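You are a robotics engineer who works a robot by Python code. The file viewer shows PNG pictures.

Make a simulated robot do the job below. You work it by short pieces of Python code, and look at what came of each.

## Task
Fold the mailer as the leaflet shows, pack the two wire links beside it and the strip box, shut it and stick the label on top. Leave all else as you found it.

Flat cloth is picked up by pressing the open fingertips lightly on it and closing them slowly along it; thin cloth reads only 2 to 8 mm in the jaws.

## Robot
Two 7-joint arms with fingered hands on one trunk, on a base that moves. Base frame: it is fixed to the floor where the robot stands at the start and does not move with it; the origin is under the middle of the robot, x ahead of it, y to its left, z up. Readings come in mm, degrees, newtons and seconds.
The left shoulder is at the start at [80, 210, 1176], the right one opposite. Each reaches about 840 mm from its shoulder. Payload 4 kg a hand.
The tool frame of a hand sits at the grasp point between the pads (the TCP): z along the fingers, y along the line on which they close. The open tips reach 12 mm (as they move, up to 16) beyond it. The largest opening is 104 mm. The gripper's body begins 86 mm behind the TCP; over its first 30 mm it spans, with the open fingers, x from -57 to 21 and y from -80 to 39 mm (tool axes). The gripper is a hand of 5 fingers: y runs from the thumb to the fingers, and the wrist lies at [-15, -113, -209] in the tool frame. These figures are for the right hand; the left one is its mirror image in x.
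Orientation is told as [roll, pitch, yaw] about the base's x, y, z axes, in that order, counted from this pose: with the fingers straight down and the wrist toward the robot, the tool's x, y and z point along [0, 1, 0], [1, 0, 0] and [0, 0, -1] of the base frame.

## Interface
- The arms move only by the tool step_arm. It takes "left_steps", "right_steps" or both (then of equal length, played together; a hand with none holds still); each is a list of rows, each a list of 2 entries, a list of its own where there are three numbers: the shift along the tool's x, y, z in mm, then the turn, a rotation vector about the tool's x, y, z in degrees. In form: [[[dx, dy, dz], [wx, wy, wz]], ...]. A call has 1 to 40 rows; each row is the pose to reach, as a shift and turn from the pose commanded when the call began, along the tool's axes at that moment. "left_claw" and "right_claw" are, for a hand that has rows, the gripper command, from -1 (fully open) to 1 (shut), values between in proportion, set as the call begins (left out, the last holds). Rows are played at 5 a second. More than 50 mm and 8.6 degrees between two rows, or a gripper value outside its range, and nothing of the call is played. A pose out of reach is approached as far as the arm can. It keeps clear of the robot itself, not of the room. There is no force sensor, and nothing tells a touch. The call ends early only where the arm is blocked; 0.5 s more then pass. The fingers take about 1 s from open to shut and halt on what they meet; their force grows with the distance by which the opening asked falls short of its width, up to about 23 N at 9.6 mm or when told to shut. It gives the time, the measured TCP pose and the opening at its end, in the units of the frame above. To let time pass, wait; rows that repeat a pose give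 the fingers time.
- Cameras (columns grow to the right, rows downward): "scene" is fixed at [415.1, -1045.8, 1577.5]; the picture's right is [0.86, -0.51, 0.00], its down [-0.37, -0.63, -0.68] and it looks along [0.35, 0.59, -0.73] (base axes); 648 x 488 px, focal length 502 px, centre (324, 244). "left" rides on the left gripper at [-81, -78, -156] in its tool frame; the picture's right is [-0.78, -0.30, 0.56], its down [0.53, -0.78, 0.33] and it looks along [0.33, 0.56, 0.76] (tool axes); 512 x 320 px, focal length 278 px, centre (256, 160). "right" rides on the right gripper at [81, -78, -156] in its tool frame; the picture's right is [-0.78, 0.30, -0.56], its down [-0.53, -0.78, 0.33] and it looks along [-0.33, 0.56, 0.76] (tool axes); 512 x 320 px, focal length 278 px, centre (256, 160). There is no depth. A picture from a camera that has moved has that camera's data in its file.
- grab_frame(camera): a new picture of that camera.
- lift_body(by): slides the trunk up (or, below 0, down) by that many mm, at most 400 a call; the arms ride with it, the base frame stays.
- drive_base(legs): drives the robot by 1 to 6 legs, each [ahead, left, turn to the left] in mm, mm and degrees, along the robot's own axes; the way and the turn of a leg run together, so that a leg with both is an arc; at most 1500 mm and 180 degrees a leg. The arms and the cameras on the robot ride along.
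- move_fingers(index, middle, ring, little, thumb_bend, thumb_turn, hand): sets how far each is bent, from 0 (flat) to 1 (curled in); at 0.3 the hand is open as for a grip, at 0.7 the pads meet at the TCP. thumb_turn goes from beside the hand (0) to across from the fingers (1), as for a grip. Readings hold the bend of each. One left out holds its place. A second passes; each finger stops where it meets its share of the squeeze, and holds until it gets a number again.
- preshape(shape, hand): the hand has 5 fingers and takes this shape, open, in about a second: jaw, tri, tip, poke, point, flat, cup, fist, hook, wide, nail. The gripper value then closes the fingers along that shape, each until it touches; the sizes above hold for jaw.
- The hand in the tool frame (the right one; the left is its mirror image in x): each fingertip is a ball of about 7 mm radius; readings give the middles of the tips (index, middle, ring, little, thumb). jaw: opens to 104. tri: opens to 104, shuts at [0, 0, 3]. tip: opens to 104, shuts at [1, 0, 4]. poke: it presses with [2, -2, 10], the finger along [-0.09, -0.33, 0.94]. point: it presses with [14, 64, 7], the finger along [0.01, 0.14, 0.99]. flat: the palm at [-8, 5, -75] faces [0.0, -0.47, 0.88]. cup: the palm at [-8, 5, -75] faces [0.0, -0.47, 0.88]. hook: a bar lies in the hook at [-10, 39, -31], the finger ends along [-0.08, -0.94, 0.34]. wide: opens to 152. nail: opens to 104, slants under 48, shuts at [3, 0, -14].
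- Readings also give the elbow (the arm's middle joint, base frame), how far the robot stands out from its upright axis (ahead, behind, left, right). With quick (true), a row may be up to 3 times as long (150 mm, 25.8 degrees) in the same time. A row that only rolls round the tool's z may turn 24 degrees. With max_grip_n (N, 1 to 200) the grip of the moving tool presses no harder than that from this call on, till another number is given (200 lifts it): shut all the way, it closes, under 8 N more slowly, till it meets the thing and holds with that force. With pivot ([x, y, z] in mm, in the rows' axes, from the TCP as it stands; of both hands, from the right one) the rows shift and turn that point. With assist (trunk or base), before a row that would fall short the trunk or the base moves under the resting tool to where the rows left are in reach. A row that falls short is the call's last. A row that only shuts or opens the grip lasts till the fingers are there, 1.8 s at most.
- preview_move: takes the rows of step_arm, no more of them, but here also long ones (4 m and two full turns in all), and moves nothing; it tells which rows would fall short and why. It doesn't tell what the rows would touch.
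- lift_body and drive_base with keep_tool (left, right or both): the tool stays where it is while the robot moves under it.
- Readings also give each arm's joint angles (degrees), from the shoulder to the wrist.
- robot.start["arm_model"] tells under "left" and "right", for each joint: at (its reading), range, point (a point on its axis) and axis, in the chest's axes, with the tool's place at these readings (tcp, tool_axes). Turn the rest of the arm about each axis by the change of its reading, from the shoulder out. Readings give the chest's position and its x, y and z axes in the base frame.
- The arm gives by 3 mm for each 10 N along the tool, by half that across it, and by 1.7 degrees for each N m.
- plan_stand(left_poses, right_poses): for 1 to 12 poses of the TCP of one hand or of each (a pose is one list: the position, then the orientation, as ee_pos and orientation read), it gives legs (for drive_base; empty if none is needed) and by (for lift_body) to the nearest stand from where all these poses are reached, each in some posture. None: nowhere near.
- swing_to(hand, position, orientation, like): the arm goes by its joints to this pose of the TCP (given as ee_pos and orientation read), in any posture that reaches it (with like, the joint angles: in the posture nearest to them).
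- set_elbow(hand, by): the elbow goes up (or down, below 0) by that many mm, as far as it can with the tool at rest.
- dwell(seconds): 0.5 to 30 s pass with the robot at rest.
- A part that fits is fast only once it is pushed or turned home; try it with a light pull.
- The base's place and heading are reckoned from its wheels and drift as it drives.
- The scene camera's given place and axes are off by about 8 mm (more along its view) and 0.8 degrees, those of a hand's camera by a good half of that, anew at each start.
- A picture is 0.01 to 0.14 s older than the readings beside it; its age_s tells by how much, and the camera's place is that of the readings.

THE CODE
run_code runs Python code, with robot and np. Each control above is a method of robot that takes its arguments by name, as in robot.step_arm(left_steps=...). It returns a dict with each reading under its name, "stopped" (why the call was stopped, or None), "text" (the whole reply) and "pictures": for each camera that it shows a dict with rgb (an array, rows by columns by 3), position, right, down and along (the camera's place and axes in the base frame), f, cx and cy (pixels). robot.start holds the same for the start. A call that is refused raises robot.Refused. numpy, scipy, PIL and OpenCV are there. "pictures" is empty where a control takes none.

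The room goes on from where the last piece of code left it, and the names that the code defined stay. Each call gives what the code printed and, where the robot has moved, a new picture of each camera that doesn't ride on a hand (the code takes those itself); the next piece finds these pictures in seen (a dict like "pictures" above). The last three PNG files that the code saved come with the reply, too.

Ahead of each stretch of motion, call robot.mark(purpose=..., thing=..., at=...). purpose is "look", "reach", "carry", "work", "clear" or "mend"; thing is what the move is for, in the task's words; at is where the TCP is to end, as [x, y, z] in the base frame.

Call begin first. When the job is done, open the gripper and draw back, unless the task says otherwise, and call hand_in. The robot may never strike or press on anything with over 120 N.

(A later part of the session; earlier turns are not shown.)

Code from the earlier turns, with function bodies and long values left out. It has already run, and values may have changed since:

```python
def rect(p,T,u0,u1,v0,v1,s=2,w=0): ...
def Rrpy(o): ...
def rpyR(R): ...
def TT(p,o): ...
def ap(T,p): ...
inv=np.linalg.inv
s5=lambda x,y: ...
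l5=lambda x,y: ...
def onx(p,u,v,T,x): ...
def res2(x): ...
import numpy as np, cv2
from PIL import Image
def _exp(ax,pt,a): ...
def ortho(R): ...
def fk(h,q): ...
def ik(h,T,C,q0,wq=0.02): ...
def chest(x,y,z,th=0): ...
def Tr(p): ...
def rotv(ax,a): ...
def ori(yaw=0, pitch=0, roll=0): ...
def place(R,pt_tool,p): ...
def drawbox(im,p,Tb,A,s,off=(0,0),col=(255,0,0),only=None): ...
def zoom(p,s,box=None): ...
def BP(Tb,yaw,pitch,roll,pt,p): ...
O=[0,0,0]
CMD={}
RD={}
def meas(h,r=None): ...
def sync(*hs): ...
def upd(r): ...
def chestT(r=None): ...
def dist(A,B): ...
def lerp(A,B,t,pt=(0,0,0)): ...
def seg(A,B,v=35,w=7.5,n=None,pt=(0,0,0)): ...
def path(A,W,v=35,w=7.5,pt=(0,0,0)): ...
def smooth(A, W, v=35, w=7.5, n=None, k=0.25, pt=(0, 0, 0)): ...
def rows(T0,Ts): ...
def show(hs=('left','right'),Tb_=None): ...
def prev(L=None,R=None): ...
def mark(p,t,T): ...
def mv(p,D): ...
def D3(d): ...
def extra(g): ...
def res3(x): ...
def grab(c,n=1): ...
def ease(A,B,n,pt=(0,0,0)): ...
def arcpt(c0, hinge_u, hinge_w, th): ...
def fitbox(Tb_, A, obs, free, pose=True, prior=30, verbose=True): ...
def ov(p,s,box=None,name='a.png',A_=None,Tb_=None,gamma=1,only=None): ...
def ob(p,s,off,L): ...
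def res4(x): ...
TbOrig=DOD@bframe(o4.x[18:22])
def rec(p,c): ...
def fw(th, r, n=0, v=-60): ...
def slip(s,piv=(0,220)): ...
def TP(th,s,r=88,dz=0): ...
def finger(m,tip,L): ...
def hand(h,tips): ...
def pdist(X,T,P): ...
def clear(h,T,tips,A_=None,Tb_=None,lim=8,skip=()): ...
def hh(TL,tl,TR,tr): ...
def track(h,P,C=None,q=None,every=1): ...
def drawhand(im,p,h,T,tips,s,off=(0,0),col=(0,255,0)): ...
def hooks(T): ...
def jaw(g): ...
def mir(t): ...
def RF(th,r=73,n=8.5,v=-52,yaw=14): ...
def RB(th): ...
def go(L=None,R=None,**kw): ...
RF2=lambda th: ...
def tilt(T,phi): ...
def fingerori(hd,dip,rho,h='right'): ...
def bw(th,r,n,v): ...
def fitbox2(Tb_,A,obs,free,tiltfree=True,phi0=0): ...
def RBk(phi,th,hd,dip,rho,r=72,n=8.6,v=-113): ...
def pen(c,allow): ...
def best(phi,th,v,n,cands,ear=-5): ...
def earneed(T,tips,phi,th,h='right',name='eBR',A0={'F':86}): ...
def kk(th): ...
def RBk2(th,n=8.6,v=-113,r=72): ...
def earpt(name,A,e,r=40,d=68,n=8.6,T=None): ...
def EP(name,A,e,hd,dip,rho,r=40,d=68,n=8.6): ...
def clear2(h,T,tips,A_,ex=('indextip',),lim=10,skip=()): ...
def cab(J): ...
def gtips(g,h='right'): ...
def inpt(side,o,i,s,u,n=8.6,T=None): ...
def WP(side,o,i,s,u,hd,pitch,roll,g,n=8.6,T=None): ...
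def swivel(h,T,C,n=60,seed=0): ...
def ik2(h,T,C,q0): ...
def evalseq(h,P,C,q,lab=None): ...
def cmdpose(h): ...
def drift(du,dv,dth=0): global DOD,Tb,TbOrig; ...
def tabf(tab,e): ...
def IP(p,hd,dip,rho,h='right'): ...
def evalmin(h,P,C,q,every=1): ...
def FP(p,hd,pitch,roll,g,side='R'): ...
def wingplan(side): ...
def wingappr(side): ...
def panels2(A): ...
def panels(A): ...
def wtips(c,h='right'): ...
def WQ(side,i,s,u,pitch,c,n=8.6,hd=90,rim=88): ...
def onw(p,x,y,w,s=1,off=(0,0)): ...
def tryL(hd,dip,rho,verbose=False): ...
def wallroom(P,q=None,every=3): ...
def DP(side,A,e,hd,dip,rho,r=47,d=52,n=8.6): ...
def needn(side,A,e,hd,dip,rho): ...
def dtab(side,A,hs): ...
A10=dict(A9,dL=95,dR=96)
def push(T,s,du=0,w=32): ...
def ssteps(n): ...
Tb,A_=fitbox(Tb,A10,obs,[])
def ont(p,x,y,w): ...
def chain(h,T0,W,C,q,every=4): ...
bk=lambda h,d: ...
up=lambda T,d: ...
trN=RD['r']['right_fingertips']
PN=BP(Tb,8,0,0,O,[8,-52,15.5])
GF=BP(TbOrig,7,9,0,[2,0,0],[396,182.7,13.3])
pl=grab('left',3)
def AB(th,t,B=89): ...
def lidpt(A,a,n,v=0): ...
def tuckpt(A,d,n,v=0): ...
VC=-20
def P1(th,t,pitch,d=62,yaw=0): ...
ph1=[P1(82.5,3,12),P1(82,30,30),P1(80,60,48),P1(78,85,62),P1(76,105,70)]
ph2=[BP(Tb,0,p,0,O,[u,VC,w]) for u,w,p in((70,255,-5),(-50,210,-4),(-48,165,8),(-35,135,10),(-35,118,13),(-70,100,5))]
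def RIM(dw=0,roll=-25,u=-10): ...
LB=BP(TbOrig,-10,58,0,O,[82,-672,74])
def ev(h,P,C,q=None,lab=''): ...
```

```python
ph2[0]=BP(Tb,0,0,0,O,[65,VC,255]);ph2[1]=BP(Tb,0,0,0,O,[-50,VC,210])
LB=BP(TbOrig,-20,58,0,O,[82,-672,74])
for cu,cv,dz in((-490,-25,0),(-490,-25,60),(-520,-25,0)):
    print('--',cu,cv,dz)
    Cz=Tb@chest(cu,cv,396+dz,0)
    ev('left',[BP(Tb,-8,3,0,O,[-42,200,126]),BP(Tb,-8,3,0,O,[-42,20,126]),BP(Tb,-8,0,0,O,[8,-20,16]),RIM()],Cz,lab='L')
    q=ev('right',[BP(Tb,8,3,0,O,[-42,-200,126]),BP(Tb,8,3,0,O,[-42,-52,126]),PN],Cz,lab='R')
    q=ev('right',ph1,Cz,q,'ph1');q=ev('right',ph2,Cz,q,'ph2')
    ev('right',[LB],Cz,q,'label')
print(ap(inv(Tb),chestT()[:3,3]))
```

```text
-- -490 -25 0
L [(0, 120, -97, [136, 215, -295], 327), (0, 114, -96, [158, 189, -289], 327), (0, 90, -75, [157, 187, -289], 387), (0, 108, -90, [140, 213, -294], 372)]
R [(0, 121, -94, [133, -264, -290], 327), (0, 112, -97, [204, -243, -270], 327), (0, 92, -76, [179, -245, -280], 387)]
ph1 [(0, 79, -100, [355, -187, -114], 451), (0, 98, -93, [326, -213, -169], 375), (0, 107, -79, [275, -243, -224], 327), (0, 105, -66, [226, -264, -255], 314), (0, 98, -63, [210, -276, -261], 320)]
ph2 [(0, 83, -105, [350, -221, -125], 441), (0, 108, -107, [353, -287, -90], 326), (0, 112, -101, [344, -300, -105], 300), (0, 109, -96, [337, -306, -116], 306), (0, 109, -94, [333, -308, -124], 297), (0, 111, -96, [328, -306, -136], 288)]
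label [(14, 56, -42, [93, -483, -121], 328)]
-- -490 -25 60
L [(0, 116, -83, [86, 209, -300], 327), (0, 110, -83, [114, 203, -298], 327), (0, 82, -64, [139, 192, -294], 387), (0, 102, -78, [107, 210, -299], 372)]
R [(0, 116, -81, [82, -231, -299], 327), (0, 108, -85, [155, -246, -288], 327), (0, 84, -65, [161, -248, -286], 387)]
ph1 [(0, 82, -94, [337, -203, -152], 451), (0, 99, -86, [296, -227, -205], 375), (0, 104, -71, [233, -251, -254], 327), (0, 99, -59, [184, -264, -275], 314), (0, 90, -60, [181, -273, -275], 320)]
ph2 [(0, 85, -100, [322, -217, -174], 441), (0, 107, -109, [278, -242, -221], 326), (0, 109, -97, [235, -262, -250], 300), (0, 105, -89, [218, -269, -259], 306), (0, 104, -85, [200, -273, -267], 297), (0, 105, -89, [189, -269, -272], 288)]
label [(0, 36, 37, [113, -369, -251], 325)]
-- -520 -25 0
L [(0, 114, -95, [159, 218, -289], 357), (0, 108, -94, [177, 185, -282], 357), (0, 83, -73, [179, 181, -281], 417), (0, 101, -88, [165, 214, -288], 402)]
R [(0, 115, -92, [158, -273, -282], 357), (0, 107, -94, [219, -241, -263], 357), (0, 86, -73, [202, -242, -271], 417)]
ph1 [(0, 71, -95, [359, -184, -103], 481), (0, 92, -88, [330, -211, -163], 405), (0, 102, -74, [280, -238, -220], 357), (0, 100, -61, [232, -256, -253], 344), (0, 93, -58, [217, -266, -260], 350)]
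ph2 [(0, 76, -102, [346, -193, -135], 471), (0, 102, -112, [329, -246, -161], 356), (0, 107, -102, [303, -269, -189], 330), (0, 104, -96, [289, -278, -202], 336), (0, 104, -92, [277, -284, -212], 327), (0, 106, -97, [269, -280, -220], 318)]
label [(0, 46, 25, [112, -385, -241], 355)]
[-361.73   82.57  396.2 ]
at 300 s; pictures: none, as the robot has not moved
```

```python
LWt=BP(Tb,0,5,0,O,[88,335,124])
PL=smooth(CMD['left'],[BP(TbOrig,5,8,0,O,[320,215,105]),LWt],v=34,w=5)
print(len(PL));prev(PL);wallroom(PL)
mark('carry','far wire link',ap(Tb,[8,-20,16]))
go(PL,None)
r=upd(robot.drive_base(legs=[[-113,-108,0]]))
sync()
for h in('left','right'): CMD[h]=cmdpose(h)[0]
show()
ps=grab('scene',6);pl=grab('left',4);pr=grab('right',4)
ov(ps,2,None,'a.png',A10);ov(pl,2,None,'b.png',A10);ov(pr,2,None,'c.png',A10)
```

```text
10
left every row is in reach
left fingertips at the last pose, as now bent (base frame): [[850.0, 125.0, 901.0], [849.0, 142.0, 901.0], [847.0, 159.0, 903.0], [848.0, 174.0, 916.0], [840.0, 132.0, 902.0]]
   0 0 [ -7.  46.  -2.  57. -11. -60.  17.] elb [670.  74. 955.] [207. 250.]
   3 0 [ -3.  35.  -1.  84.  -5. -74.   7.] elb [623.  93. 918.] [191. 207.]
   6 0 [  2.  23.   2. 105.   0. -85.  -1.] elb [569. 106. 892.] [181. 166.]
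   9 0 [  8.  12.   6. 122.   8. -93. -11.] elb [515. 111. 879.] [179. 125.]
min elbow, wrist to wall [179. 125.]
left tcp(box) [-27.8 227.5 124.4] err [-0.4 -1.2  0.6] [ 0.3  0.1 -0. ] gap 0.6 wide bend [0.7, 0.71, 0.71, 0.71, 0.73, 1.0]
   tips tool [[-6.5, 8.4, 3.6], [11.0, 6.0, 2.6], [28.0, 3.3, 0.0], [42.8, 5.5, -12.6], [0.2, -1.8, 1.7]]
   tips box [[-19.1, 221.0, 121.6], [-21.5, 238.5, 122.4], [-24.4, 255.5, 124.8], [-23.4, 270.2, 137.6], [-29.4, 227.7, 122.5]]
   q [8.3, 12.0, 6.3, 122.0, 8.4, -92.6, -11.0] elbow [393.5, 10.8, 877.6]
right tcp(box) [-165.  -406.9  128.8] err [-1.  -0.5  0.9] [-0.1 -0.2  0. ] gap 1.0 wide bend [0.7, 0.71, 0.71, 0.71, 0.72, 1.0]
   tips tool [[5.6, 6.6, 3.3], [-11.4, 3.2, 3.7], [-27.4, 3.1, 0.0], [-41.8, 4.7, -12.6], [-0.5, -2.7, 0.5]]
   tips box [[-158.6, -401.0, 125.5], [-161.4, -418.2, 125.1], [-160.9, -434.2, 128.8], [-158.9, -448.5, 141.3], [-167.7, -407.5, 128.3]]
   q [72.8, 13.3, -17.7, 126.1, 37.3, -111.2, -34.8] elbow [329.0, -459.8, 878.2]
clock 305.4 chest [255.9, -195.1, 1175.7]
at 305 s; pictures: scene, a.png, b.png, c.png
```

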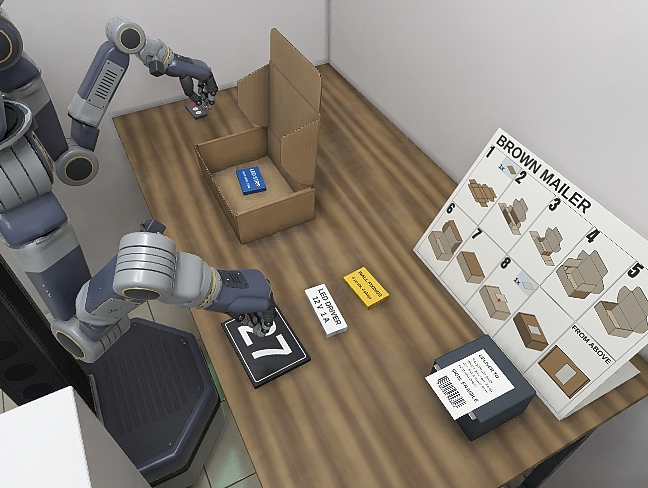

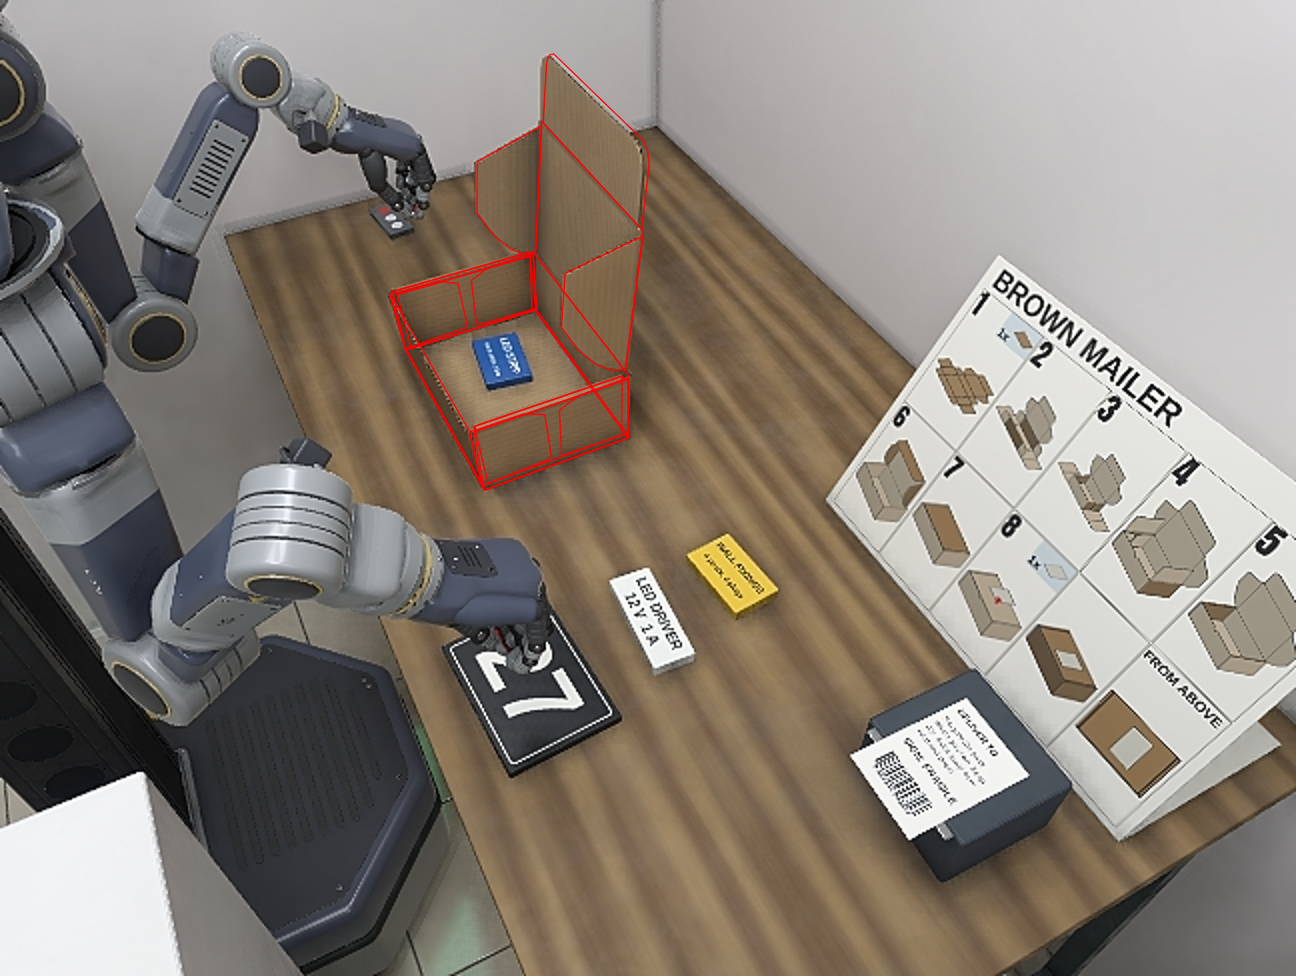

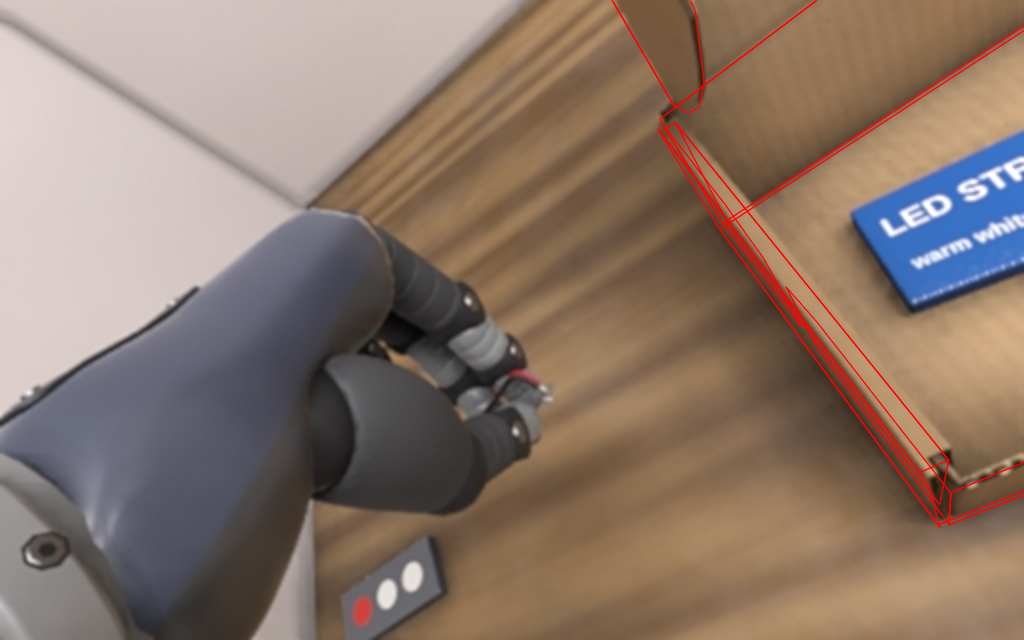

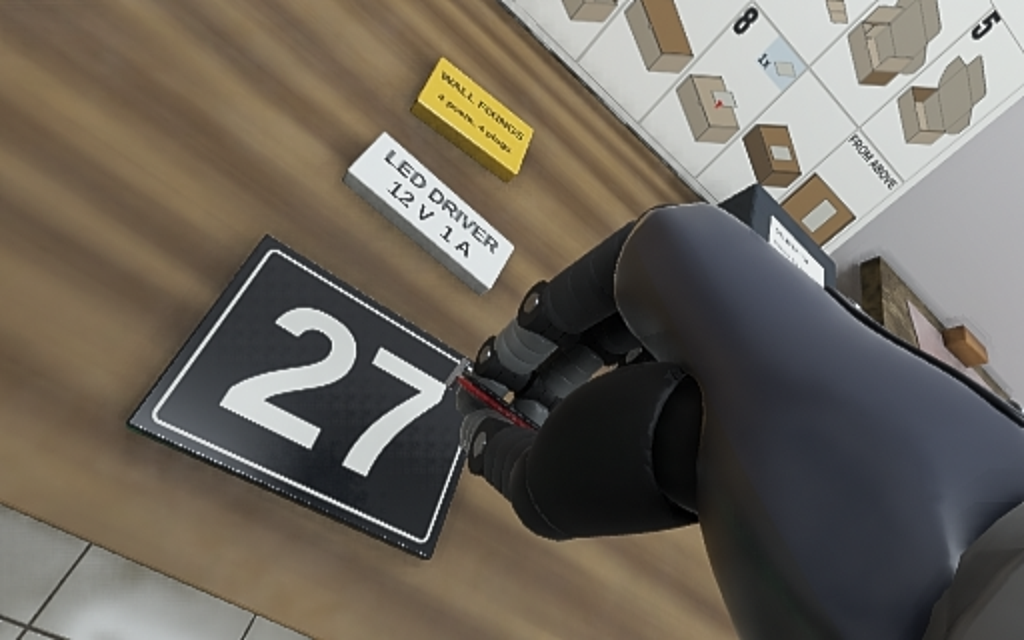

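```python
tlF=RD['r']['left_fingertips']
PF_=BP(Tb,-10,0,0,O,[28,-46,16])
PL=smooth(CMD['left'],[BP(Tb,-6,4,0,O,[-40,60,124]),BP(Tb,-10,2,0,O,[0,-36,112]),up(PF_,28)],v=32,w=6)+[up(PF_,9),PF_]
RW=BP(Tb,5,3,0,O,[-70,-335,126])
PR=seg(CMD['right'],RW,n=len(PL)-2)
for i,a in enumerate(PL):
    b=PR[min(i,len(PR)-1)]
    print(i,ap(inv(Tb),a[:3,3]).round(0),clear('left',a,tlF,A10,lim=22),'|',clear('right',b,trN,A10,lim=18),hh(a,tlF,b,trN))
print(clear('left',PF_,wtips(.62,'left'),A10,lim=22));print(ap(inv(Tb)@PF_,tlF).round(0))
print([onw(ps,x/2,y/2,13).round(0) for x,y in((472,342),(516,332),(532,376),(488,387))])
prev(PL,PR)
```

```text
0 [-30. 198. 124.] {} | {} (398, 'cam', 'cam')
1 [-32. 168. 124.] {} | {} (361, 'cam', 'cam')
2 [-34. 137. 124.] {} | {} (325, 'cam', 'cam')
3 [-35. 107. 124.] {'dL': ('middle', 19.0)} | {} (290, 'cam', 'cam')
4 [-34.  76. 123.] {'dL': ('little', 20.7)} | {} (255, 'cam', 'cam')
5 [-30.  46. 121.] {} | {} (221, 'cam', 'cam')
6 [-22.  17. 119.] {} | {} (189, 'cam', 'cam')
7 [-10. -11. 113.] {} | {} (161, 'cam', 'cam')
8 [  4. -33.  98.] {} | {} (139, 'cam', 'cam')
9 [ 16. -42.  72.] {} | {} (131, 'cam', 'cam')
10 [ 28. -46.  44.] {'B': ('middle', 19.0), 'lid': ('little', 20.1)} | {} (132, 'cam', 'cam')
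11 [ 28. -46.  25.] {'base': ('indextip', 11.4), 'B': ('middle', 18.5), 'table': ('indextip', 14.2)} | {} (139, 'cam', 'cam')
12 [ 28. -46.  16.] {'base': ('indextip', 2.4), 'B': ('middle', 18.3), 'table': ('indextip', 5.2)} | {} (143, 'cam', 'cam')
{'base': ('indextip', 1.8), 'B': ('ring', 8.0), 'lid': ('ring', 20.2), 'table': ('indextip', 4.6)}
[[ 35. -54.  12.]
 [ 36. -36.  13.]
 [ 36. -19.  16.]
 [ 41.  -5.  29.]
 [ 26. -45.  14.]]
[array([-13.,  96.,  13.]), array([43., 89., 13.]), array([28.,  3., 13.]), array([-26.,   9.,  13.])]
left every row is in reach
left fingertips at the last pose, as now bent (base frame): [[768.0, -253.0, 792.0], [770.0, -236.0, 792.0], [771.0, -219.0, 795.0], [776.0, -204.0, 807.0], [760.0, -245.0, 794.0]]
right every row is in reach
right fingertips at the last pose, as now bent (base frame): [[655.0, -523.0, 903.0], [651.0, -540.0, 903.0], [653.0, -556.0, 906.0], [653.0, -571.0, 918.0], [645.0, -529.0, 905.0]]
at 305 s; pictures: scene
```

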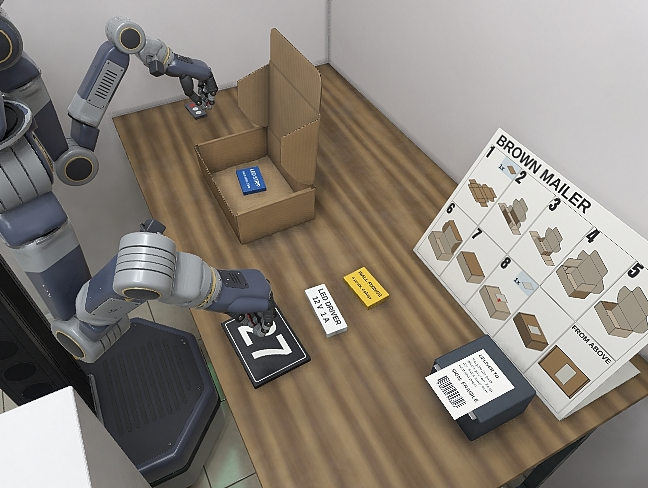

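```python
PF_=BP(Tb,-10,0,0,O,[22,-44,15.5])
PL=smooth(CMD['left'],[BP(Tb,-6,4,0,O,[-42,60,124]),BP(Tb,-10,2,0,O,[-4,-36,112]),up(PF_,28)],v=32,w=6)+[up(PF_,9),PF_]
mark('carry','far wire link',PF_)
go(PL,PR)
go([PF_,PF_],None,lc=0.62)
show(['left'])
ps=grab('scene',6);pl=grab('left',4)
ov(pl,2,None,'b.png',A10)
```

```text
left tcp(box) [ 20.3 -44.9  14.6] err [-1.7 -0.9 -0.9] [0.1 0.1 0. ] gap 29.5 wide bend [0.58, 0.59, 0.59, 0.59, 0.59, 1.0]
   tips tool [[-6.7, 22.4, 4.2], [11.1, 22.6, 4.4], [27.5, 22.7, 0.2], [42.1, 24.6, -11.4], [-0.1, -21.5, 3.4]]
   tips box [[41.2, -55.4, 10.3], [44.5, -37.9, 10.2], [47.5, -21.8, 14.4], [51.9, -7.7, 26.0], [-0.9, -41.3, 11.2]]
   q [-21.0, 21.6, -14.5, 87.7, -10.9, -75.2, 26.2] elbow [433.1, -24.0, 894.8]
clock 310.0 chest [256.8, -195.0, 1176.2]
at 310 s; pictures: scene, b.png
```

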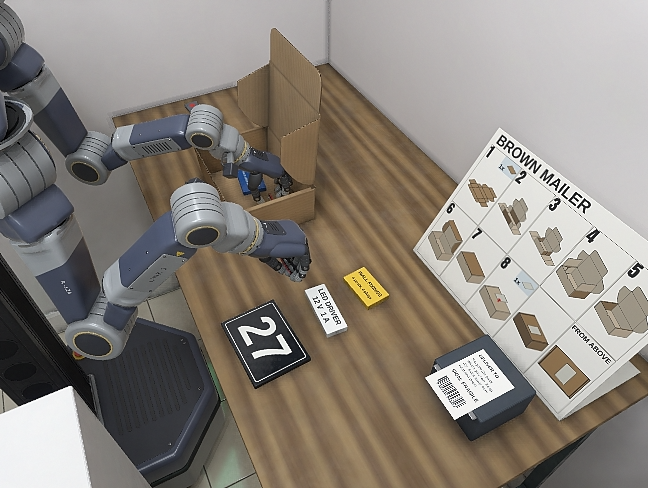

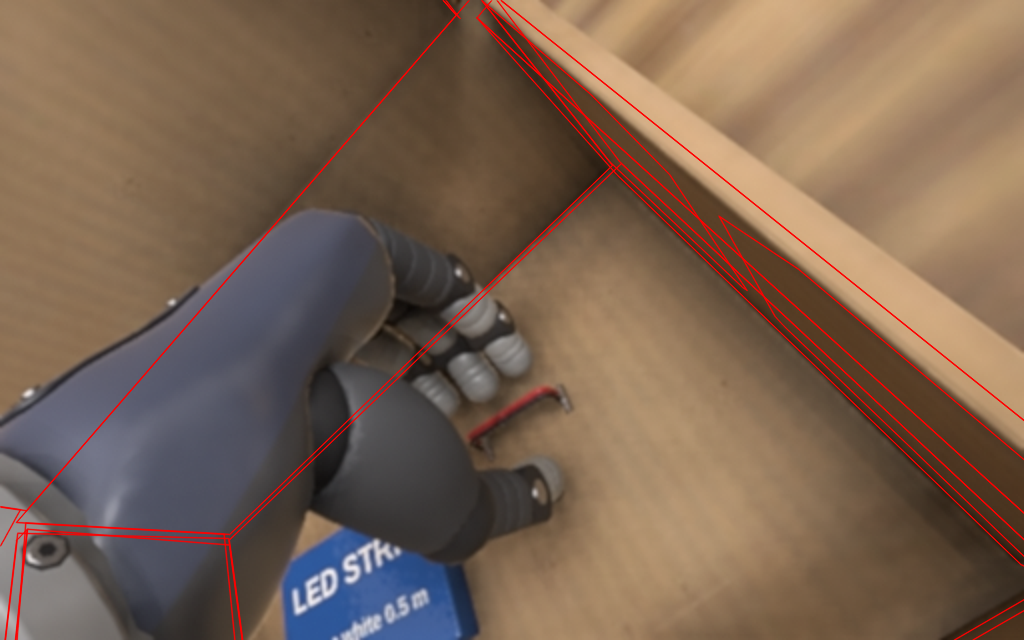

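```python
cR=-0.05
tlR=np.array([[-5.8,45.7,3.2],[10.1,46.7,4.1],[27.5,47.7,0.0],[41.6,45.7,-13.8],[-0.1,-48.3,4.2]])
def RIM(dw=0,roll=-25,u=-22,v=135,yaw=3,pitch=1.6): return BP(Tb,yaw,pitch,roll,(tlR[0]+tlR[4])/2,[u,v,100+dw])
print(ap(inv(Tb)@RIM(),tlR).round(1),clear('left',RIM(),tlR.tolist(),A10,lim=20))
for th in range(90,181,15): print(th,clear('left',RIM(),tlR.tolist(),dict(AB(th,100),dL=94),lim=12,skip=('oL','rL','iL','eFL','eBL')))
WL=[up(PF_,45),BP(Tb,-10,2,0,O,[-4,-34,114]),BP(Tb,-5,4,-6,O,[-50,70,132]),RIM(36,-20,-48,165),RIM(24,v=140)]
PL=smooth(CMD['left'],WL,v=33,w=6)
PN=BP(Tb,8,0,0,O,[-22,-52,15.5])
WR=[BP(Tb,8,4,0,O,[-52,-200,126]),BP(Tb,8,3,0,O,[-42,-54,124]),up(PN,70),up(PN,28)]
n0=2
PR=[CMD['right']]*n0+smooth(CMD['right'],WR,v=29,w=6)+[up(PN,9),PN]
print(len(PL),len(PR))
for i in range(max(len(PL),len(PR))):
    a=PL[min(i,len(PL)-1)];b=PR[min(i,len(PR)-1)];tl=wtips(0.62 if i<8 else cR,'left')
    print(i,ap(inv(Tb),a[:3,3]).round(0),clear('left',a,tl,A10,lim=16),'|',ap(inv(Tb),b[:3,3]).round(0),clear('right',b,trN,A10,lim=18),hh(a,tl,b,trN))
print(clear('right',PN,wtips(.62),A10,lim=20))
prev(PL,PR)
```

```text
[[ 25.  135.1 103. ]
 [ 25.5 149.2  95.5]
 [ 25.7 166.7  91.9]
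 [ 22.5 185.2  98.3]
 [-69.  134.9  97. ]] {'F': ('thumbtip', 14.8), 'eFL': ('thumbtip', 0.9), 'eBL': ('indextip', 9.4), 'oL': ('thumbtip', -1.5), 'rL': ('thumbtip', -1.5), 'iL': ('thumbtip', 2.9)}
90 {}
105 {'dL': ('indextip', 10.6)}
120 {'dL': ('indextip', 7.9)}
135 {'dL': ('indextip', 7.1)}
150 {'dL': ('indextip', 6.0)}
165 {'lid': ('indextip', 5.5), 'tuck': ('thumbtip', 9.9), 'dL': ('indextip', 4.8)}
180 {'lid': ('thumbtip', 4.7), 'tuck': ('thumbtip', 11.4), 'dL': ('thumbtip', 4.7)}
11 17
0 [ 21. -44.  46.] {'B': ('ring', 15.4), 'lid': ('ring', 15.6)} | [ -70. -335.  126.] {} (130, 'cam', 'cam')
1 [ 14. -41.  76.] {} | [ -70. -335.  126.] {} (122, 'cam', 'cam')
2 [  1. -32. 101.] {} | [ -66. -308.  126.] {} (97, 'cam', 'cam')
3 [-14. -10. 116.] {} | [ -63. -281.  126.] {} (90, 'cam', 'cam')
4 [-27.  17. 123.] {} | [ -59. -254.  126.] {} (89, 'cam', 'cam')
5 [-37.  45. 127.] {} | [ -56. -226.  126.] {} (93, 'cam', 'cam')
6 [-45.  75. 131.] {} | [ -53. -199.  126.] {} (101, 'cam', 'cam')
7 [-49. 105. 134.] {} | [ -50. -172.  126.] {} (113, 'cam', 'cam')
8 [-48. 136. 136.] {} | [ -48. -145.  125.] {} (127, 'cam', 'cam')
9 [-41. 158. 135.] {} | [ -46. -117.  125.] {} (137, 'cam', 'cam')
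10 [-21. 144. 126.] {} | [-44. -90. 123.] {} (114, 'cam', 'cam')
11 [-21. 144. 126.] {} | [-39. -64. 117.] {} (88, 'cam', 'cam')
12 [-21. 144. 126.] {} | [-29. -53.  97.] {} (75, 'cam', 'cam')
13 [-21. 144. 126.] {} | [-22. -52.  71.] {} (81, 'cam', 'cam')
14 [-21. 144. 126.] {} | [-22. -52.  44.] {} (94, 'cam', 'cam')
15 [-21. 144. 126.] {} | [-22. -52.  24.] {'base': ('middletip', 10.8), 'table': ('middletip', 13.6)} (106, 'cam', 'cam')
16 [-21. 144. 126.] {} | [-22. -52.  16.] {'base': ('middletip', 1.8), 'table': ('middletip', 4.6)} (107, 'thumb', 'cam')
{'base': ('indextip', 1.3), 'F': ('thumb', 12.0), 'table': ('indextip', 4.1)}
left every row is in reach
left fingertips at the last pose, as now bent (base frame): [[746.0, -60.0, 905.0], [745.0, -44.0, 898.0], [746.0, -27.0, 895.0], [747.0, -10.0, 900.0], [701.0, -54.0, 903.0]]
right right hand would fall short: row 12, 13, 14, 15, 16, 17 (row 12: the arm would meet the other arm; short by 10.0 mm and 0.0 degrees; another posture of the arm reaches the last pose; with assist the robot looks for a place from which the rows are in reach)
right fingertips at the last pose, as now bent (base frame): [[718.0, -243.0, 791.0], [715.0, -260.0, 791.0], [717.0, -276.0, 795.0], [720.0, -291.0, 807.0], [708.0, -250.0, 793.0]]
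at 310 s; pictures: scene
```

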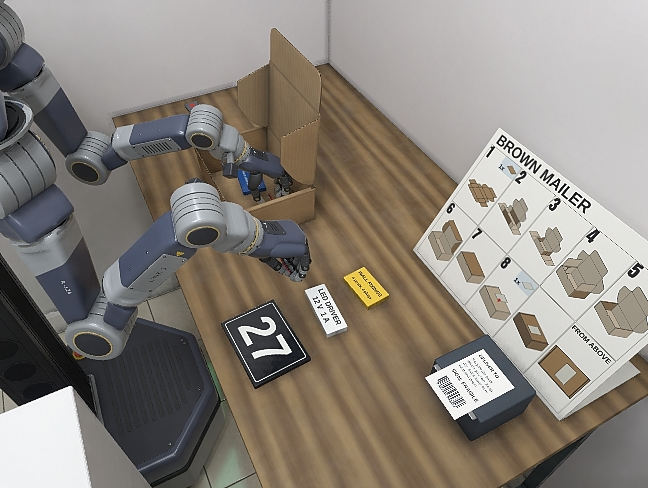

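```python
def RIM(dw=0,roll=-25,u=-22,v=135,yaw=3,pitch=-2): return BP(Tb,yaw,pitch,roll,(tlR[0]+tlR[4])/2,[u,v,100+dw])
WL=[up(PF_,45),BP(Tb,-10,2,0,O,[-4,-34,114]),BP(Tb,-5,3,-6,O,[-50,70,132]),RIM(36,-20,-48,165),RIM(20,v=139)]
PL=smooth(CMD['left'],WL,v=33,w=6,n=12)
mark('carry','near wire link',PN)
go(PL[:7],PR[:7])
go(PL[7:],PR[7:],lc=cR)
go(None,[PN,PN],rc=0.62)
show()
ps=grab('scene',6);pl=grab('left',4);pr=grab('right',4)
ov(pl,2,None,'b.png',A10);ov(pr,2,None,'c.png',A10)
```

```text
left tcp(box) [-21.2 144.3 120.5] err [-0.3  1.  -1.6] [0.3 0.2 0.4] gap 80.0 wide bend [0.39, 0.39, 0.4, 0.39, 0.39, 0.99]
   tips tool [[-5.9, 46.9, 4.1], [10.0, 46.6, 3.5], [27.7, 46.6, 0.5], [43.5, 48.0, -14.6], [0.5, -48.3, 3.1]]
   tips box [[26.0, 140.0, 117.4], [24.6, 154.7, 111.4], [23.4, 172.0, 106.7], [23.8, 192.7, 113.7], [-69.4, 140.6, 119.3]]
   q [3.4, 14.1, 9.2, 116.3, 22.8, -95.6, 9.1] elbow [401.7, 7.5, 883.0]
right tcp(box) [-22.4 -51.8  13.8] err [-0.4  0.2 -1.7] [-0.3 -0.2  0. ] gap 29.3 wide bend [0.59, 0.59, 0.59, 0.59, 0.59, 1.0]
   tips tool [[6.2, 22.3, 4.1], [-10.9, 21.1, 4.2], [-28.0, 22.2, 0.2], [-41.3, 24.7, -12.0], [-0.4, -21.7, 3.0]]
   tips box [[-1.2, -42.6, 9.7], [-0.0, -59.7, 9.7], [3.4, -76.5, 13.8], [7.7, -89.2, 26.1], [-43.9, -55.3, 10.7]]
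   q [15.7, 16.3, -54.3, 100.6, -6.5, -78.3, 32.3] elbow [385.8, -449.2, 885.2]
clock 317.0 chest [257.5, -194.0, 1176.7]
at 317 s; pictures: scene, b.png, c.png
```

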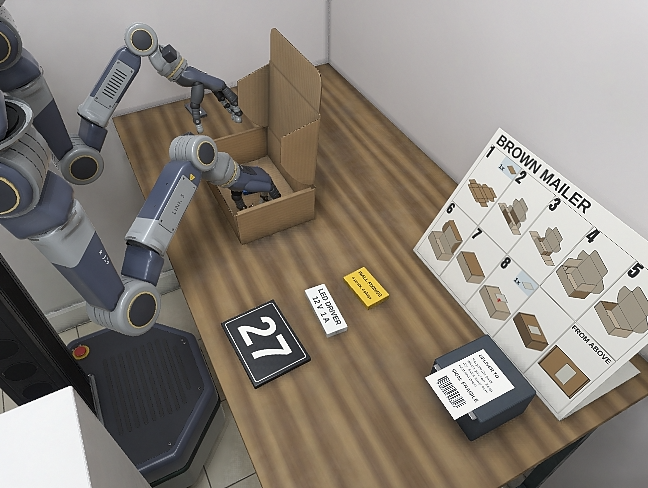

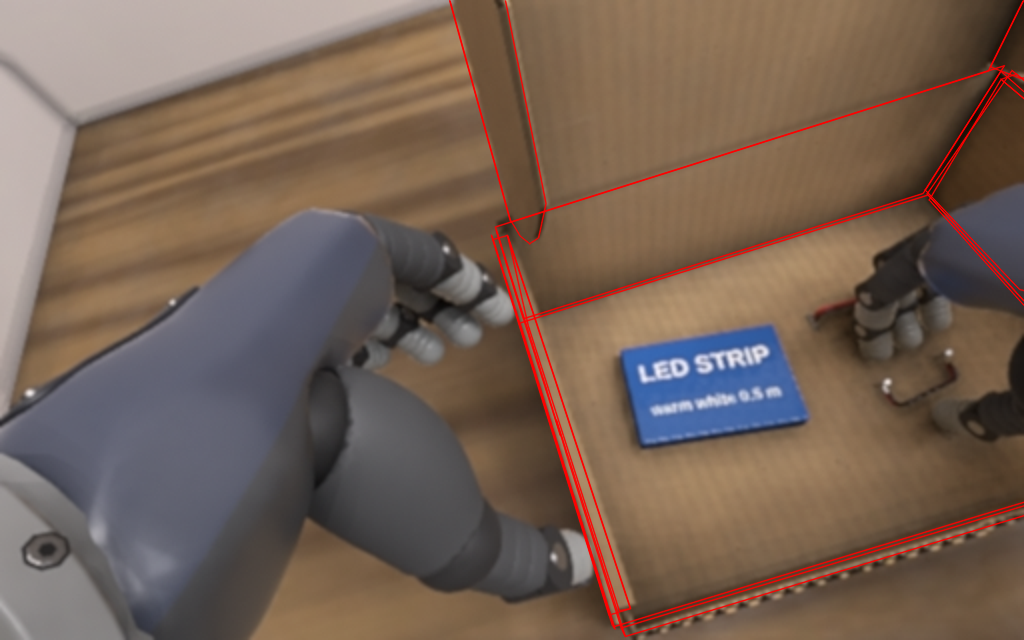

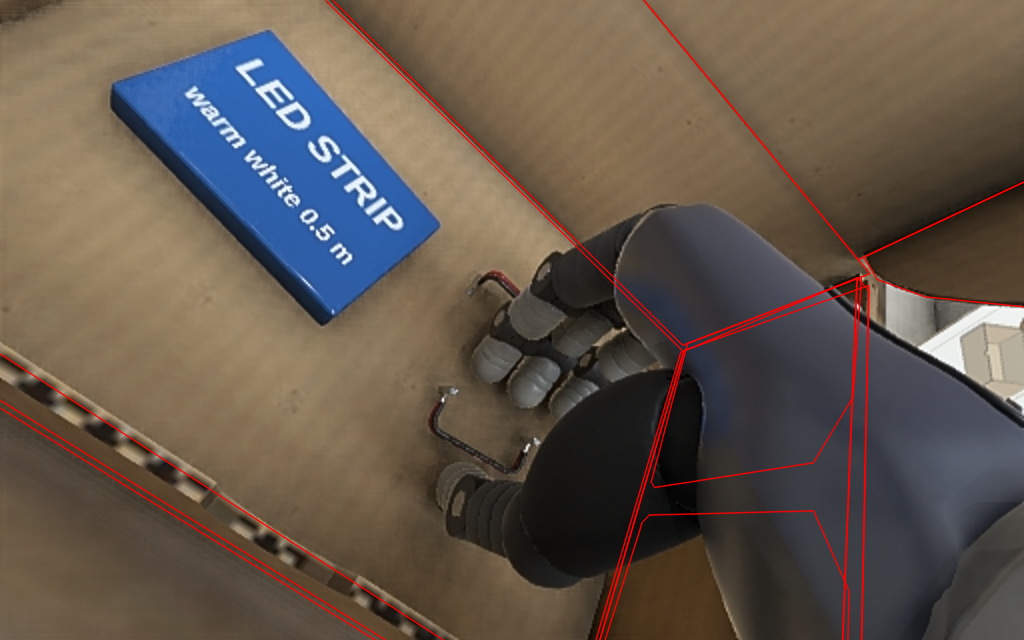

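```python
mark('clear','near wire link',up(PN,150))
r=upd(robot.lift_body(by=150,keep_tool='left'))
sync()
for h in('left','right'): CMD[h]=cmdpose(h)[0]
show()
ps=grab('scene',6);pl=grab('left',4);pr=grab('right',4)
ov(ps,3,(130,10,360,270),'a.png',A10);ov(pl,2,None,'b.png',A10);ov(pr,2,None,'c.png',A10)
```

```text
left tcp(box) [-20.7 144.3 119.6] err [ 0.1  0.6 -1.2] [0.1 0.1 0.2] gap 80.0 wide bend [0.39, 0.39, 0.4, 0.4, 0.39, 0.99]
   tips tool [[-5.9, 46.9, 4.1], [10.0, 46.6, 3.5], [27.7, 46.6, 0.5], [43.5, 48.0, -14.6], [0.5, -48.3, 3.1]]
   tips box [[26.5, 140.0, 116.5], [25.1, 154.6, 110.5], [23.9, 171.9, 105.8], [24.3, 192.6, 112.8], [-68.9, 140.5, 118.4]]
   q [3.2, -1.1, 8.1, 99.1, 26.7, -65.4, -2.8] elbow [320.3, 8.6, 1029.8]
right tcp(box) [-21.5 -50.9 163.6] err [-0.1  1.5 -1.1] [-0.1 -0.   0.3] gap 29.4 wide bend [0.59, 0.59, 0.59, 0.59, 0.58, 1.0]
   tips tool [[6.6, 20.8, 4.2], [-10.9, 21.1, 4.2], [-28.0, 22.2, 0.2], [-41.3, 24.7, -12.0], [-0.4, -21.7, 3.0]]
   tips box [[-1.8, -41.5, 159.4], [0.9, -58.8, 159.5], [4.4, -75.5, 163.6], [8.7, -88.3, 175.9], [-42.9, -54.3, 160.5]]
   q [16.0, 16.6, -54.8, 100.4, -6.3, -78.3, 32.6] elbow [385.1, -448.7, 1036.5]
clock 319.9 chest [256.7, -193.4, 1326.8]
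at 320 s; pictures: scene, a.png, b.png, c.png
```

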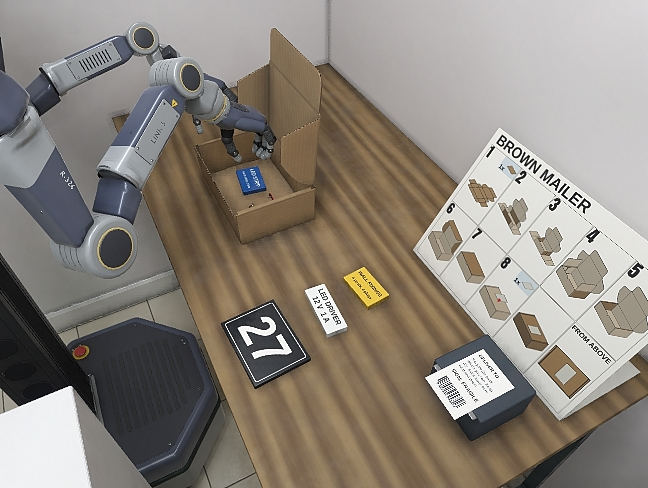

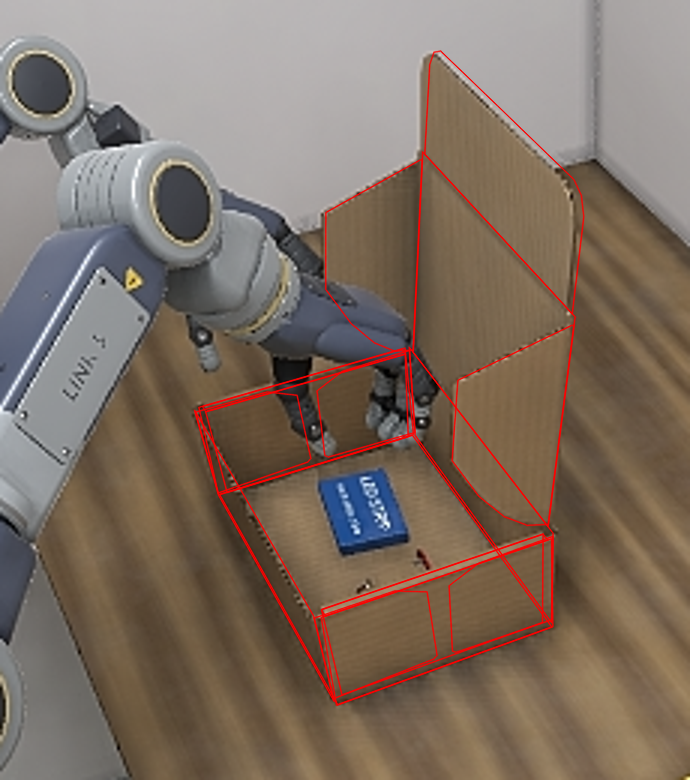

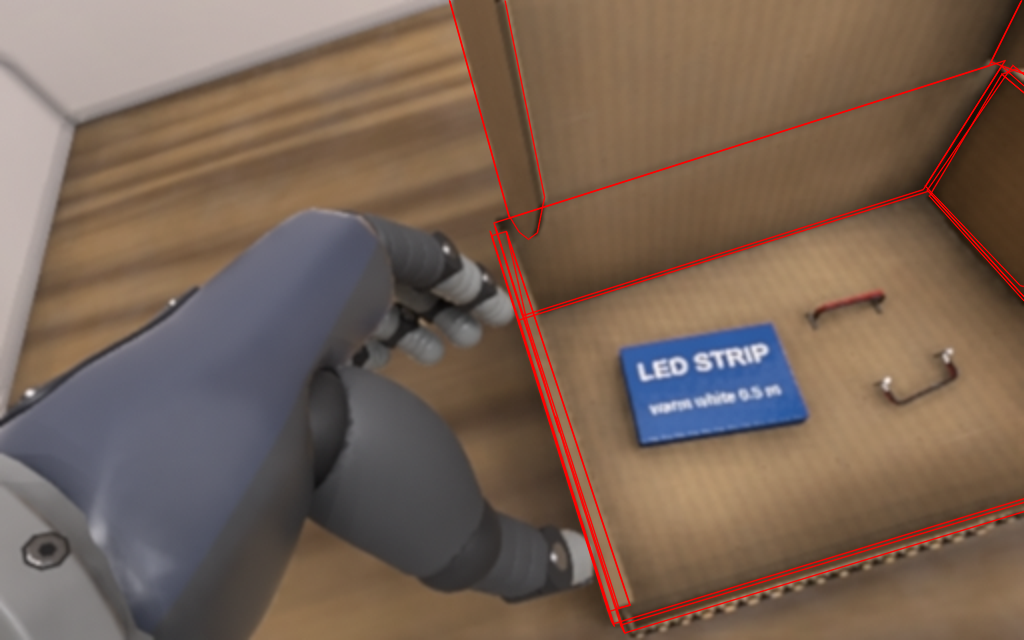

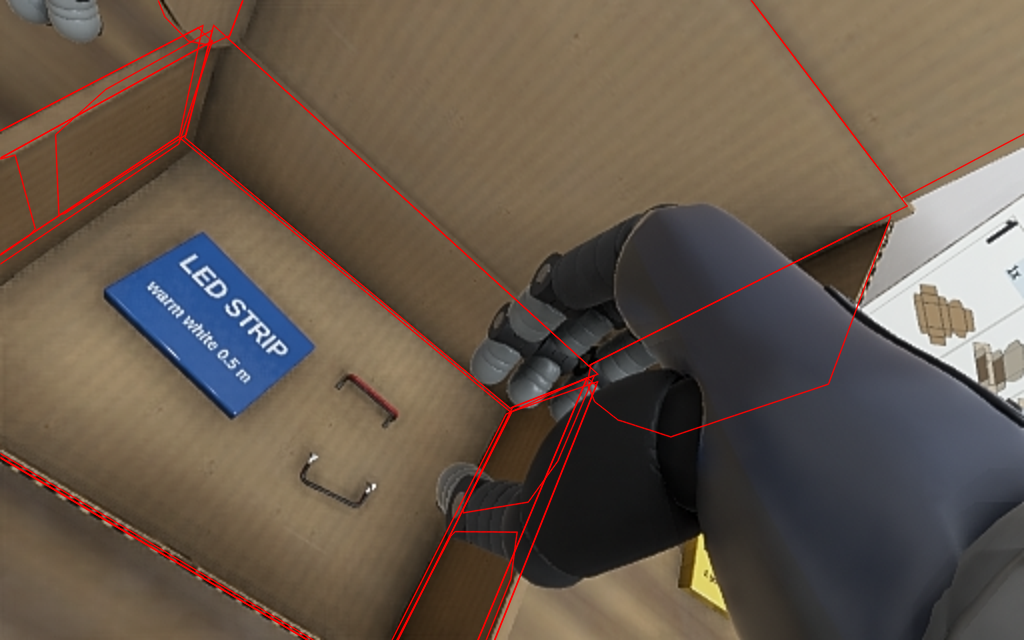

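```python
a=zoom(pl,8,(235,95,285,145));b=zoom(pl,8,(290,270,340,320));c=zoom(pr,8,(80,0,130,50))
im=np.hstack([a,b,c]);im=(255*(im/255.)**0.75).astype(np.uint8);Image.fromarray(im).save('a.png')
a=zoom(pl,5,(400,240,512,320));b=zoom(pr,5,(0,215,165,320))
im=np.zeros((525,560+825,3),np.uint8);im[:400,:560]=a;im[:,560:]=b;im=(255*(im/255.)**0.75).astype(np.uint8);Image.fromarray(im).save('b.png')
print(ap(inv(Tb),pl['position']),ap(inv(Tb),pr['position']))
```

```text
[-92.59 131.53 301.12] [-102.16   14.06  318.08]
at 320 s; pictures: a.png, b.png
```

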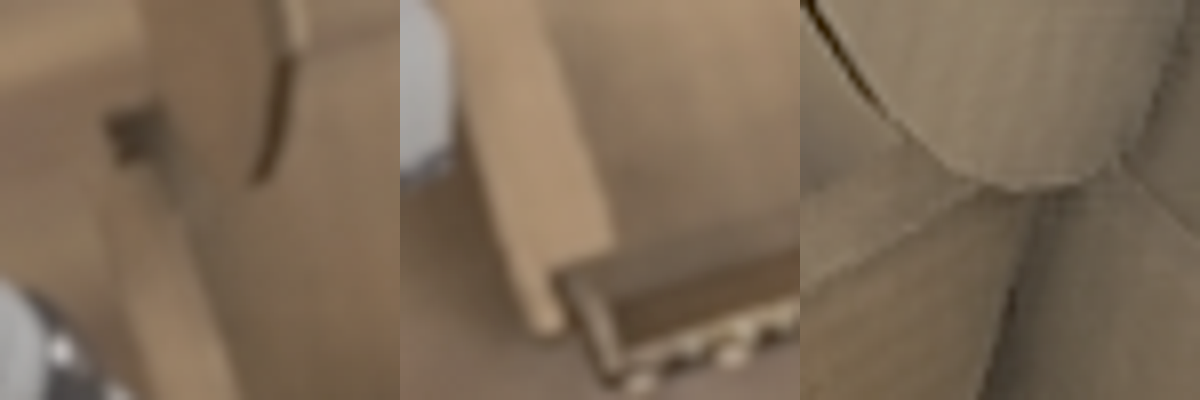

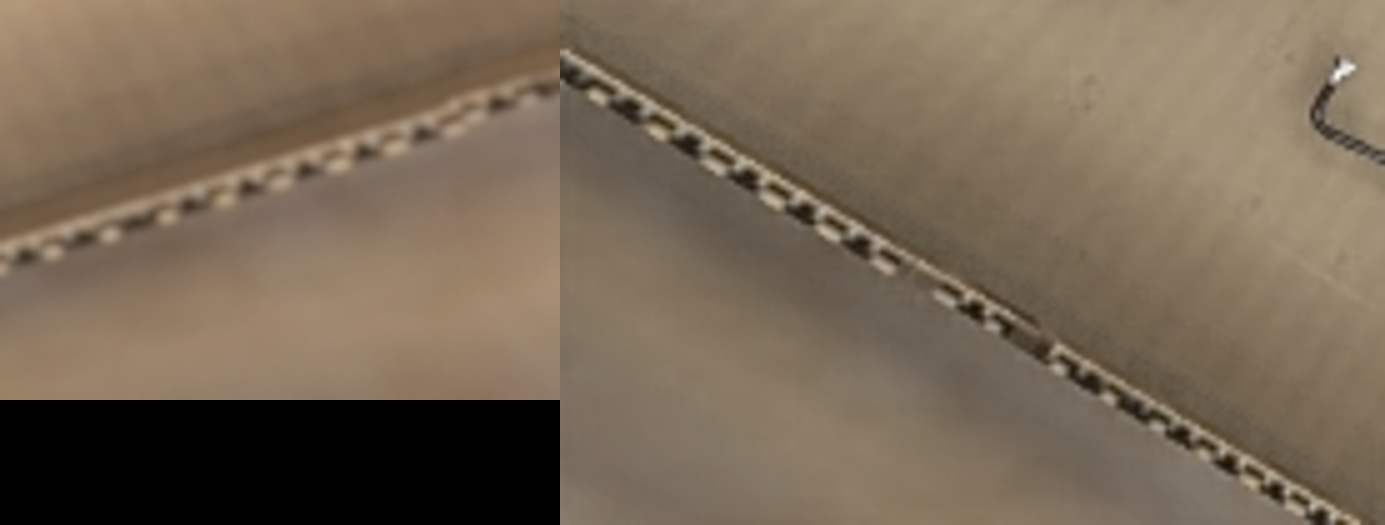

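```python
for w in(88,91):
    print('w',w)
    print(' rim front in/out',onw(pl,290+215/8,270+245/8,w).round(1),onw(pl,290+135/8,270+333/8,w).round(1))
    print(' rim mid in/out',onw(pl,290+135/8,270+0/8,w).round(1),onw(pl,290+60/8,270+130/8,w).round(1))
    print(' rim back in/out',onw(pl,235+240/8,95+395/8,w).round(1),onw(pl,235+150/8,95+395/8,w).round(1))
    print(' front wall L',onw(pl,290+230/8,270+378/8,w).round(1),onw(pl,401,291,w).round(1),onw(pl,511,257,w).round(1))
    print(' front wall R',onw(pr,1,228,w).round(1),onw(pr,156,319,w).round(1))
    print(' rim inner R',onw(pr,80,285/8,w).round(1),onw(pr,80+180/8,185/8,w).round(1),onw(pr,0,166/2,w).round(1))
    print(' hinge L',onw(pl,550/2,208/2,w).round(1),onw(pl,990/2,67/2,w).round(1),'R',onw(pr,80+320/8,150/8,w).round(1))
print('base edges',onw(pl,560/2,305/2,2.8).round(1),onw(pl,925/2,192/2,2.8).round(1),onw(pr,193/2,152/2,2.8).round(1),onw(pr,505/2,412/2,2.8).round(1))
```

```text
w 88
 rim front in/out [-83.7 123.9  88. ] [-88.1 132.5  88. ]
 rim mid in/out [-63.6 123.7  88. ] [-71.9 133.4  88. ]
 rim back in/out [ 48.9 123.4  88. ] [ 52.7 133.3  88. ]
 front wall L [-93.1 126.1  88. ] [-92.5  69.8  88. ] [-92.2  -4.5  88. ]
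 front wall R [-91.1  53.4  88. ] [-90.5 -61.9  88. ]
 rim inner R [ 53.9 125.6  88. ] [ 80.3 125.7  88. ] [-19.8 123.9  88. ]
 hinge L [ 91.3 101.2  88. ] [  92.1 -125.6   88. ] R [ 98.4 121.6  88. ]
w 91
 rim front in/out [-83.8 124.   91. ] [-88.2 132.5  91. ]
 rim mid in/out [-64.  123.8  91. ] [-72.2 133.4  91. ]
 rim back in/out [ 46.9 123.5  91. ] [ 50.7 133.3  91. ]
 front wall L [-93.1 126.2  91. ] [-92.5  70.7  91. ] [-92.2  -2.6  91. ]
 front wall R [-91.3  52.9  91. ] [-90.6 -60.9  91. ]
 rim inner R [ 51.9 124.2  91. ] [ 77.9 124.2  91. ] [-20.8 122.5  91. ]
 hinge L [ 88.7 101.6  91. ] [  89.5 -122.    91. ] R [ 95.8 120.2  91. ]
base edges [ 87.1 105.7   2.8] [  85.9 -129.7    2.8] [ 84.  121.5   2.8] [  82.8 -127.8    2.8]
at 320 s; pictures: none, as the robot has not moved
```

```python
A10.update(tuck=5,F=87,B=88.5)
VC=-20
def P1(th,t,pitch,d=62,yaw=0): return BP(Tb,yaw,pitch,0,[0,0,3],tuckpt(AB(th,t),d,0,VC))
G1=P1(82.5,5,14)
PR=smooth(CMD['right'],[BP(Tb,4,10,0,O,[15,-30,300]),BP(Tb,0,18,0,O,[45,VC,364]),BP(Tb,0,15,0,O,[108,VC,360]),up(G1,22)],v=34,w=6)
LR=RIM(-8,v=133.3)
PL=[lerp(CMD['left'],RIM(0,v=133.3),t) for t in(.4,.8,1)]+[RIM(-4,v=133.3),LR]
for i,b in enumerate(PR):
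    a=PL[min(i,len(PL)-1)];print(i,ap(inv(Tb),b[:3,3]).round(0),clear('right',b,wtips(.25),A10,lim=22),hh(a,tlR.tolist(),b,wtips(.25)))
print(clear('right',G1,wtips(.25),A10,lim=30))
K1=[(82.5,5,14),(82.5,14,22),(82,28,32),(81.5,42,40),(81,56,48),(80,69,55),(79,81,61),(78,91,66),(77.5,99,70),(77,104,72)]
PH1=[P1(*k) for k in K1]
for k,T in zip(K1,PH1): print(k,ap(inv(Tb),T[:3,3]).round(0),clear('right',T,'shut',AB(*k[:2]),lim=25),hh(LR,tlR.tolist(),T,'shut'))
evalmin('right',PR+PH1,chestT(),np.array(RD['r']['right_joint angles']),3)
prev(PL,PR+PH1)
```

```text
0 [-13. -47. 195.] {} (69, 'cam', 'cam')
1 [ -5. -42. 224.] {} (78, 'cam', 'cam')
2 [  3. -38. 254.] {} (92, 'cam', 'cam')
3 [ 12. -33. 284.] {} (111, 'cam', 'cam')
4 [ 22. -28. 313.] {} (132, 'cam', 'cam')
5 [ 35. -24. 341.] {} (149, 'cam', 'cam')
6 [ 58. -20. 360.] {} (164, 'cam', 'thumb')
7 [ 89. -20. 361.] {'tuck': ('indextip', 18.0)} (175, 'cam', 'cam')
8 [113. -20. 346.] {} (177, 'cam', 'cam')
{'tuck': ('little', 21.5)}
(82.5, 5, 14) [113. -20. 324.] {'tuck': ('littletip', -3.3)} (159, 'cam', 'cam')
(82.5, 14, 22) [103. -20. 323.] {'tuck': ('littletip', -3.0)} (131, 'cam', 'cam')
(82, 28, 32) [ 90. -20. 319.] {'tuck': ('littletip', -1.9)} (95, 'cam', 'cam')
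(81.5, 42, 40) [ 78. -20. 312.] {'tuck': ('indextip', -1.5)} (66, 'cam', 'cam')
(81, 56, 48) [ 68. -20. 302.] {'tuck': ('indextip', -1.6)} (40, 'cam', 'cam')
(80, 69, 55) [ 63. -20. 291.] {'tuck': ('indextip', -1.7)} (26, 'cam', 'cam')
(79, 81, 61) [ 61. -20. 280.] {'tuck': ('indextip', -1.8)} (25, 'cam', 'cam')
(78, 91, 66) [ 61. -20. 270.] {'tuck': ('indextip', -2.0)} (28, 'cam', 'cam')
(77.5, 99, 70) [ 61. -20. 261.] {'tuck': ('indextip', -2.2)} (36, 'cam', 'cam')
(77, 104, 72) [ 63. -20. 256.] {'tuck': ('indextip', -2.3)} (41, 'cam', 'cam')
   0 e 0 [ 14.  20. -54. 102.  -6. -82.  35.] elb [ 405. -450. 1042.] wr [ 599. -267. 1179.] room 162
   3 e 0 [  6.  33. -50. 106.  -5. -92.  41.] elb [ 469. -447. 1069.] wr [ 601. -249. 1252.] room 216
   6 e 0 [ -1.  46. -46. 101.  -6. -95.  45.] elb [ 526. -432. 1109.] wr [ 623. -228. 1307.] room 283
   9 e 0 [ -1.  48. -44.  87.  -2. -85.  44.] elb [ 534. -431. 1116.] wr [ 687. -230. 1279.] room 292
   12 e 0 [  8.  26. -59.  99. -40. -65.  59.] elb [ 435. -448. 1052.] wr [ 591. -225. 1180.] room 186
   15 e 0 [ 21.  10. -71.  89. -89. -50.  94.] elb [ 354. -443. 1031.] wr [ 557. -223. 1062.] room 139
   18 e 0 [  21.   13.  -77.   75. -107.  -60.  117.] elb [ 372. -452. 1034.] wr [ 563. -224.  993.] room 141
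left every row is in reach
left fingertips at the last pose, as now bent (base frame): [[769.0, -67.0, 871.0], [769.0, -51.0, 864.0], [769.0, -34.0, 861.0], [770.0, -14.0, 868.0], [674.0, -61.0, 873.0]]
right every row is in reach
right fingertips at the last pose, as now bent (base frame): [[808.0, -215.0, 1054.0], [807.0, -232.0, 1054.0], [803.0, -249.0, 1056.0], [792.0, -262.0, 1062.0], [794.0, -221.0, 1014.0]]
at 320 s; pictures: scene
```

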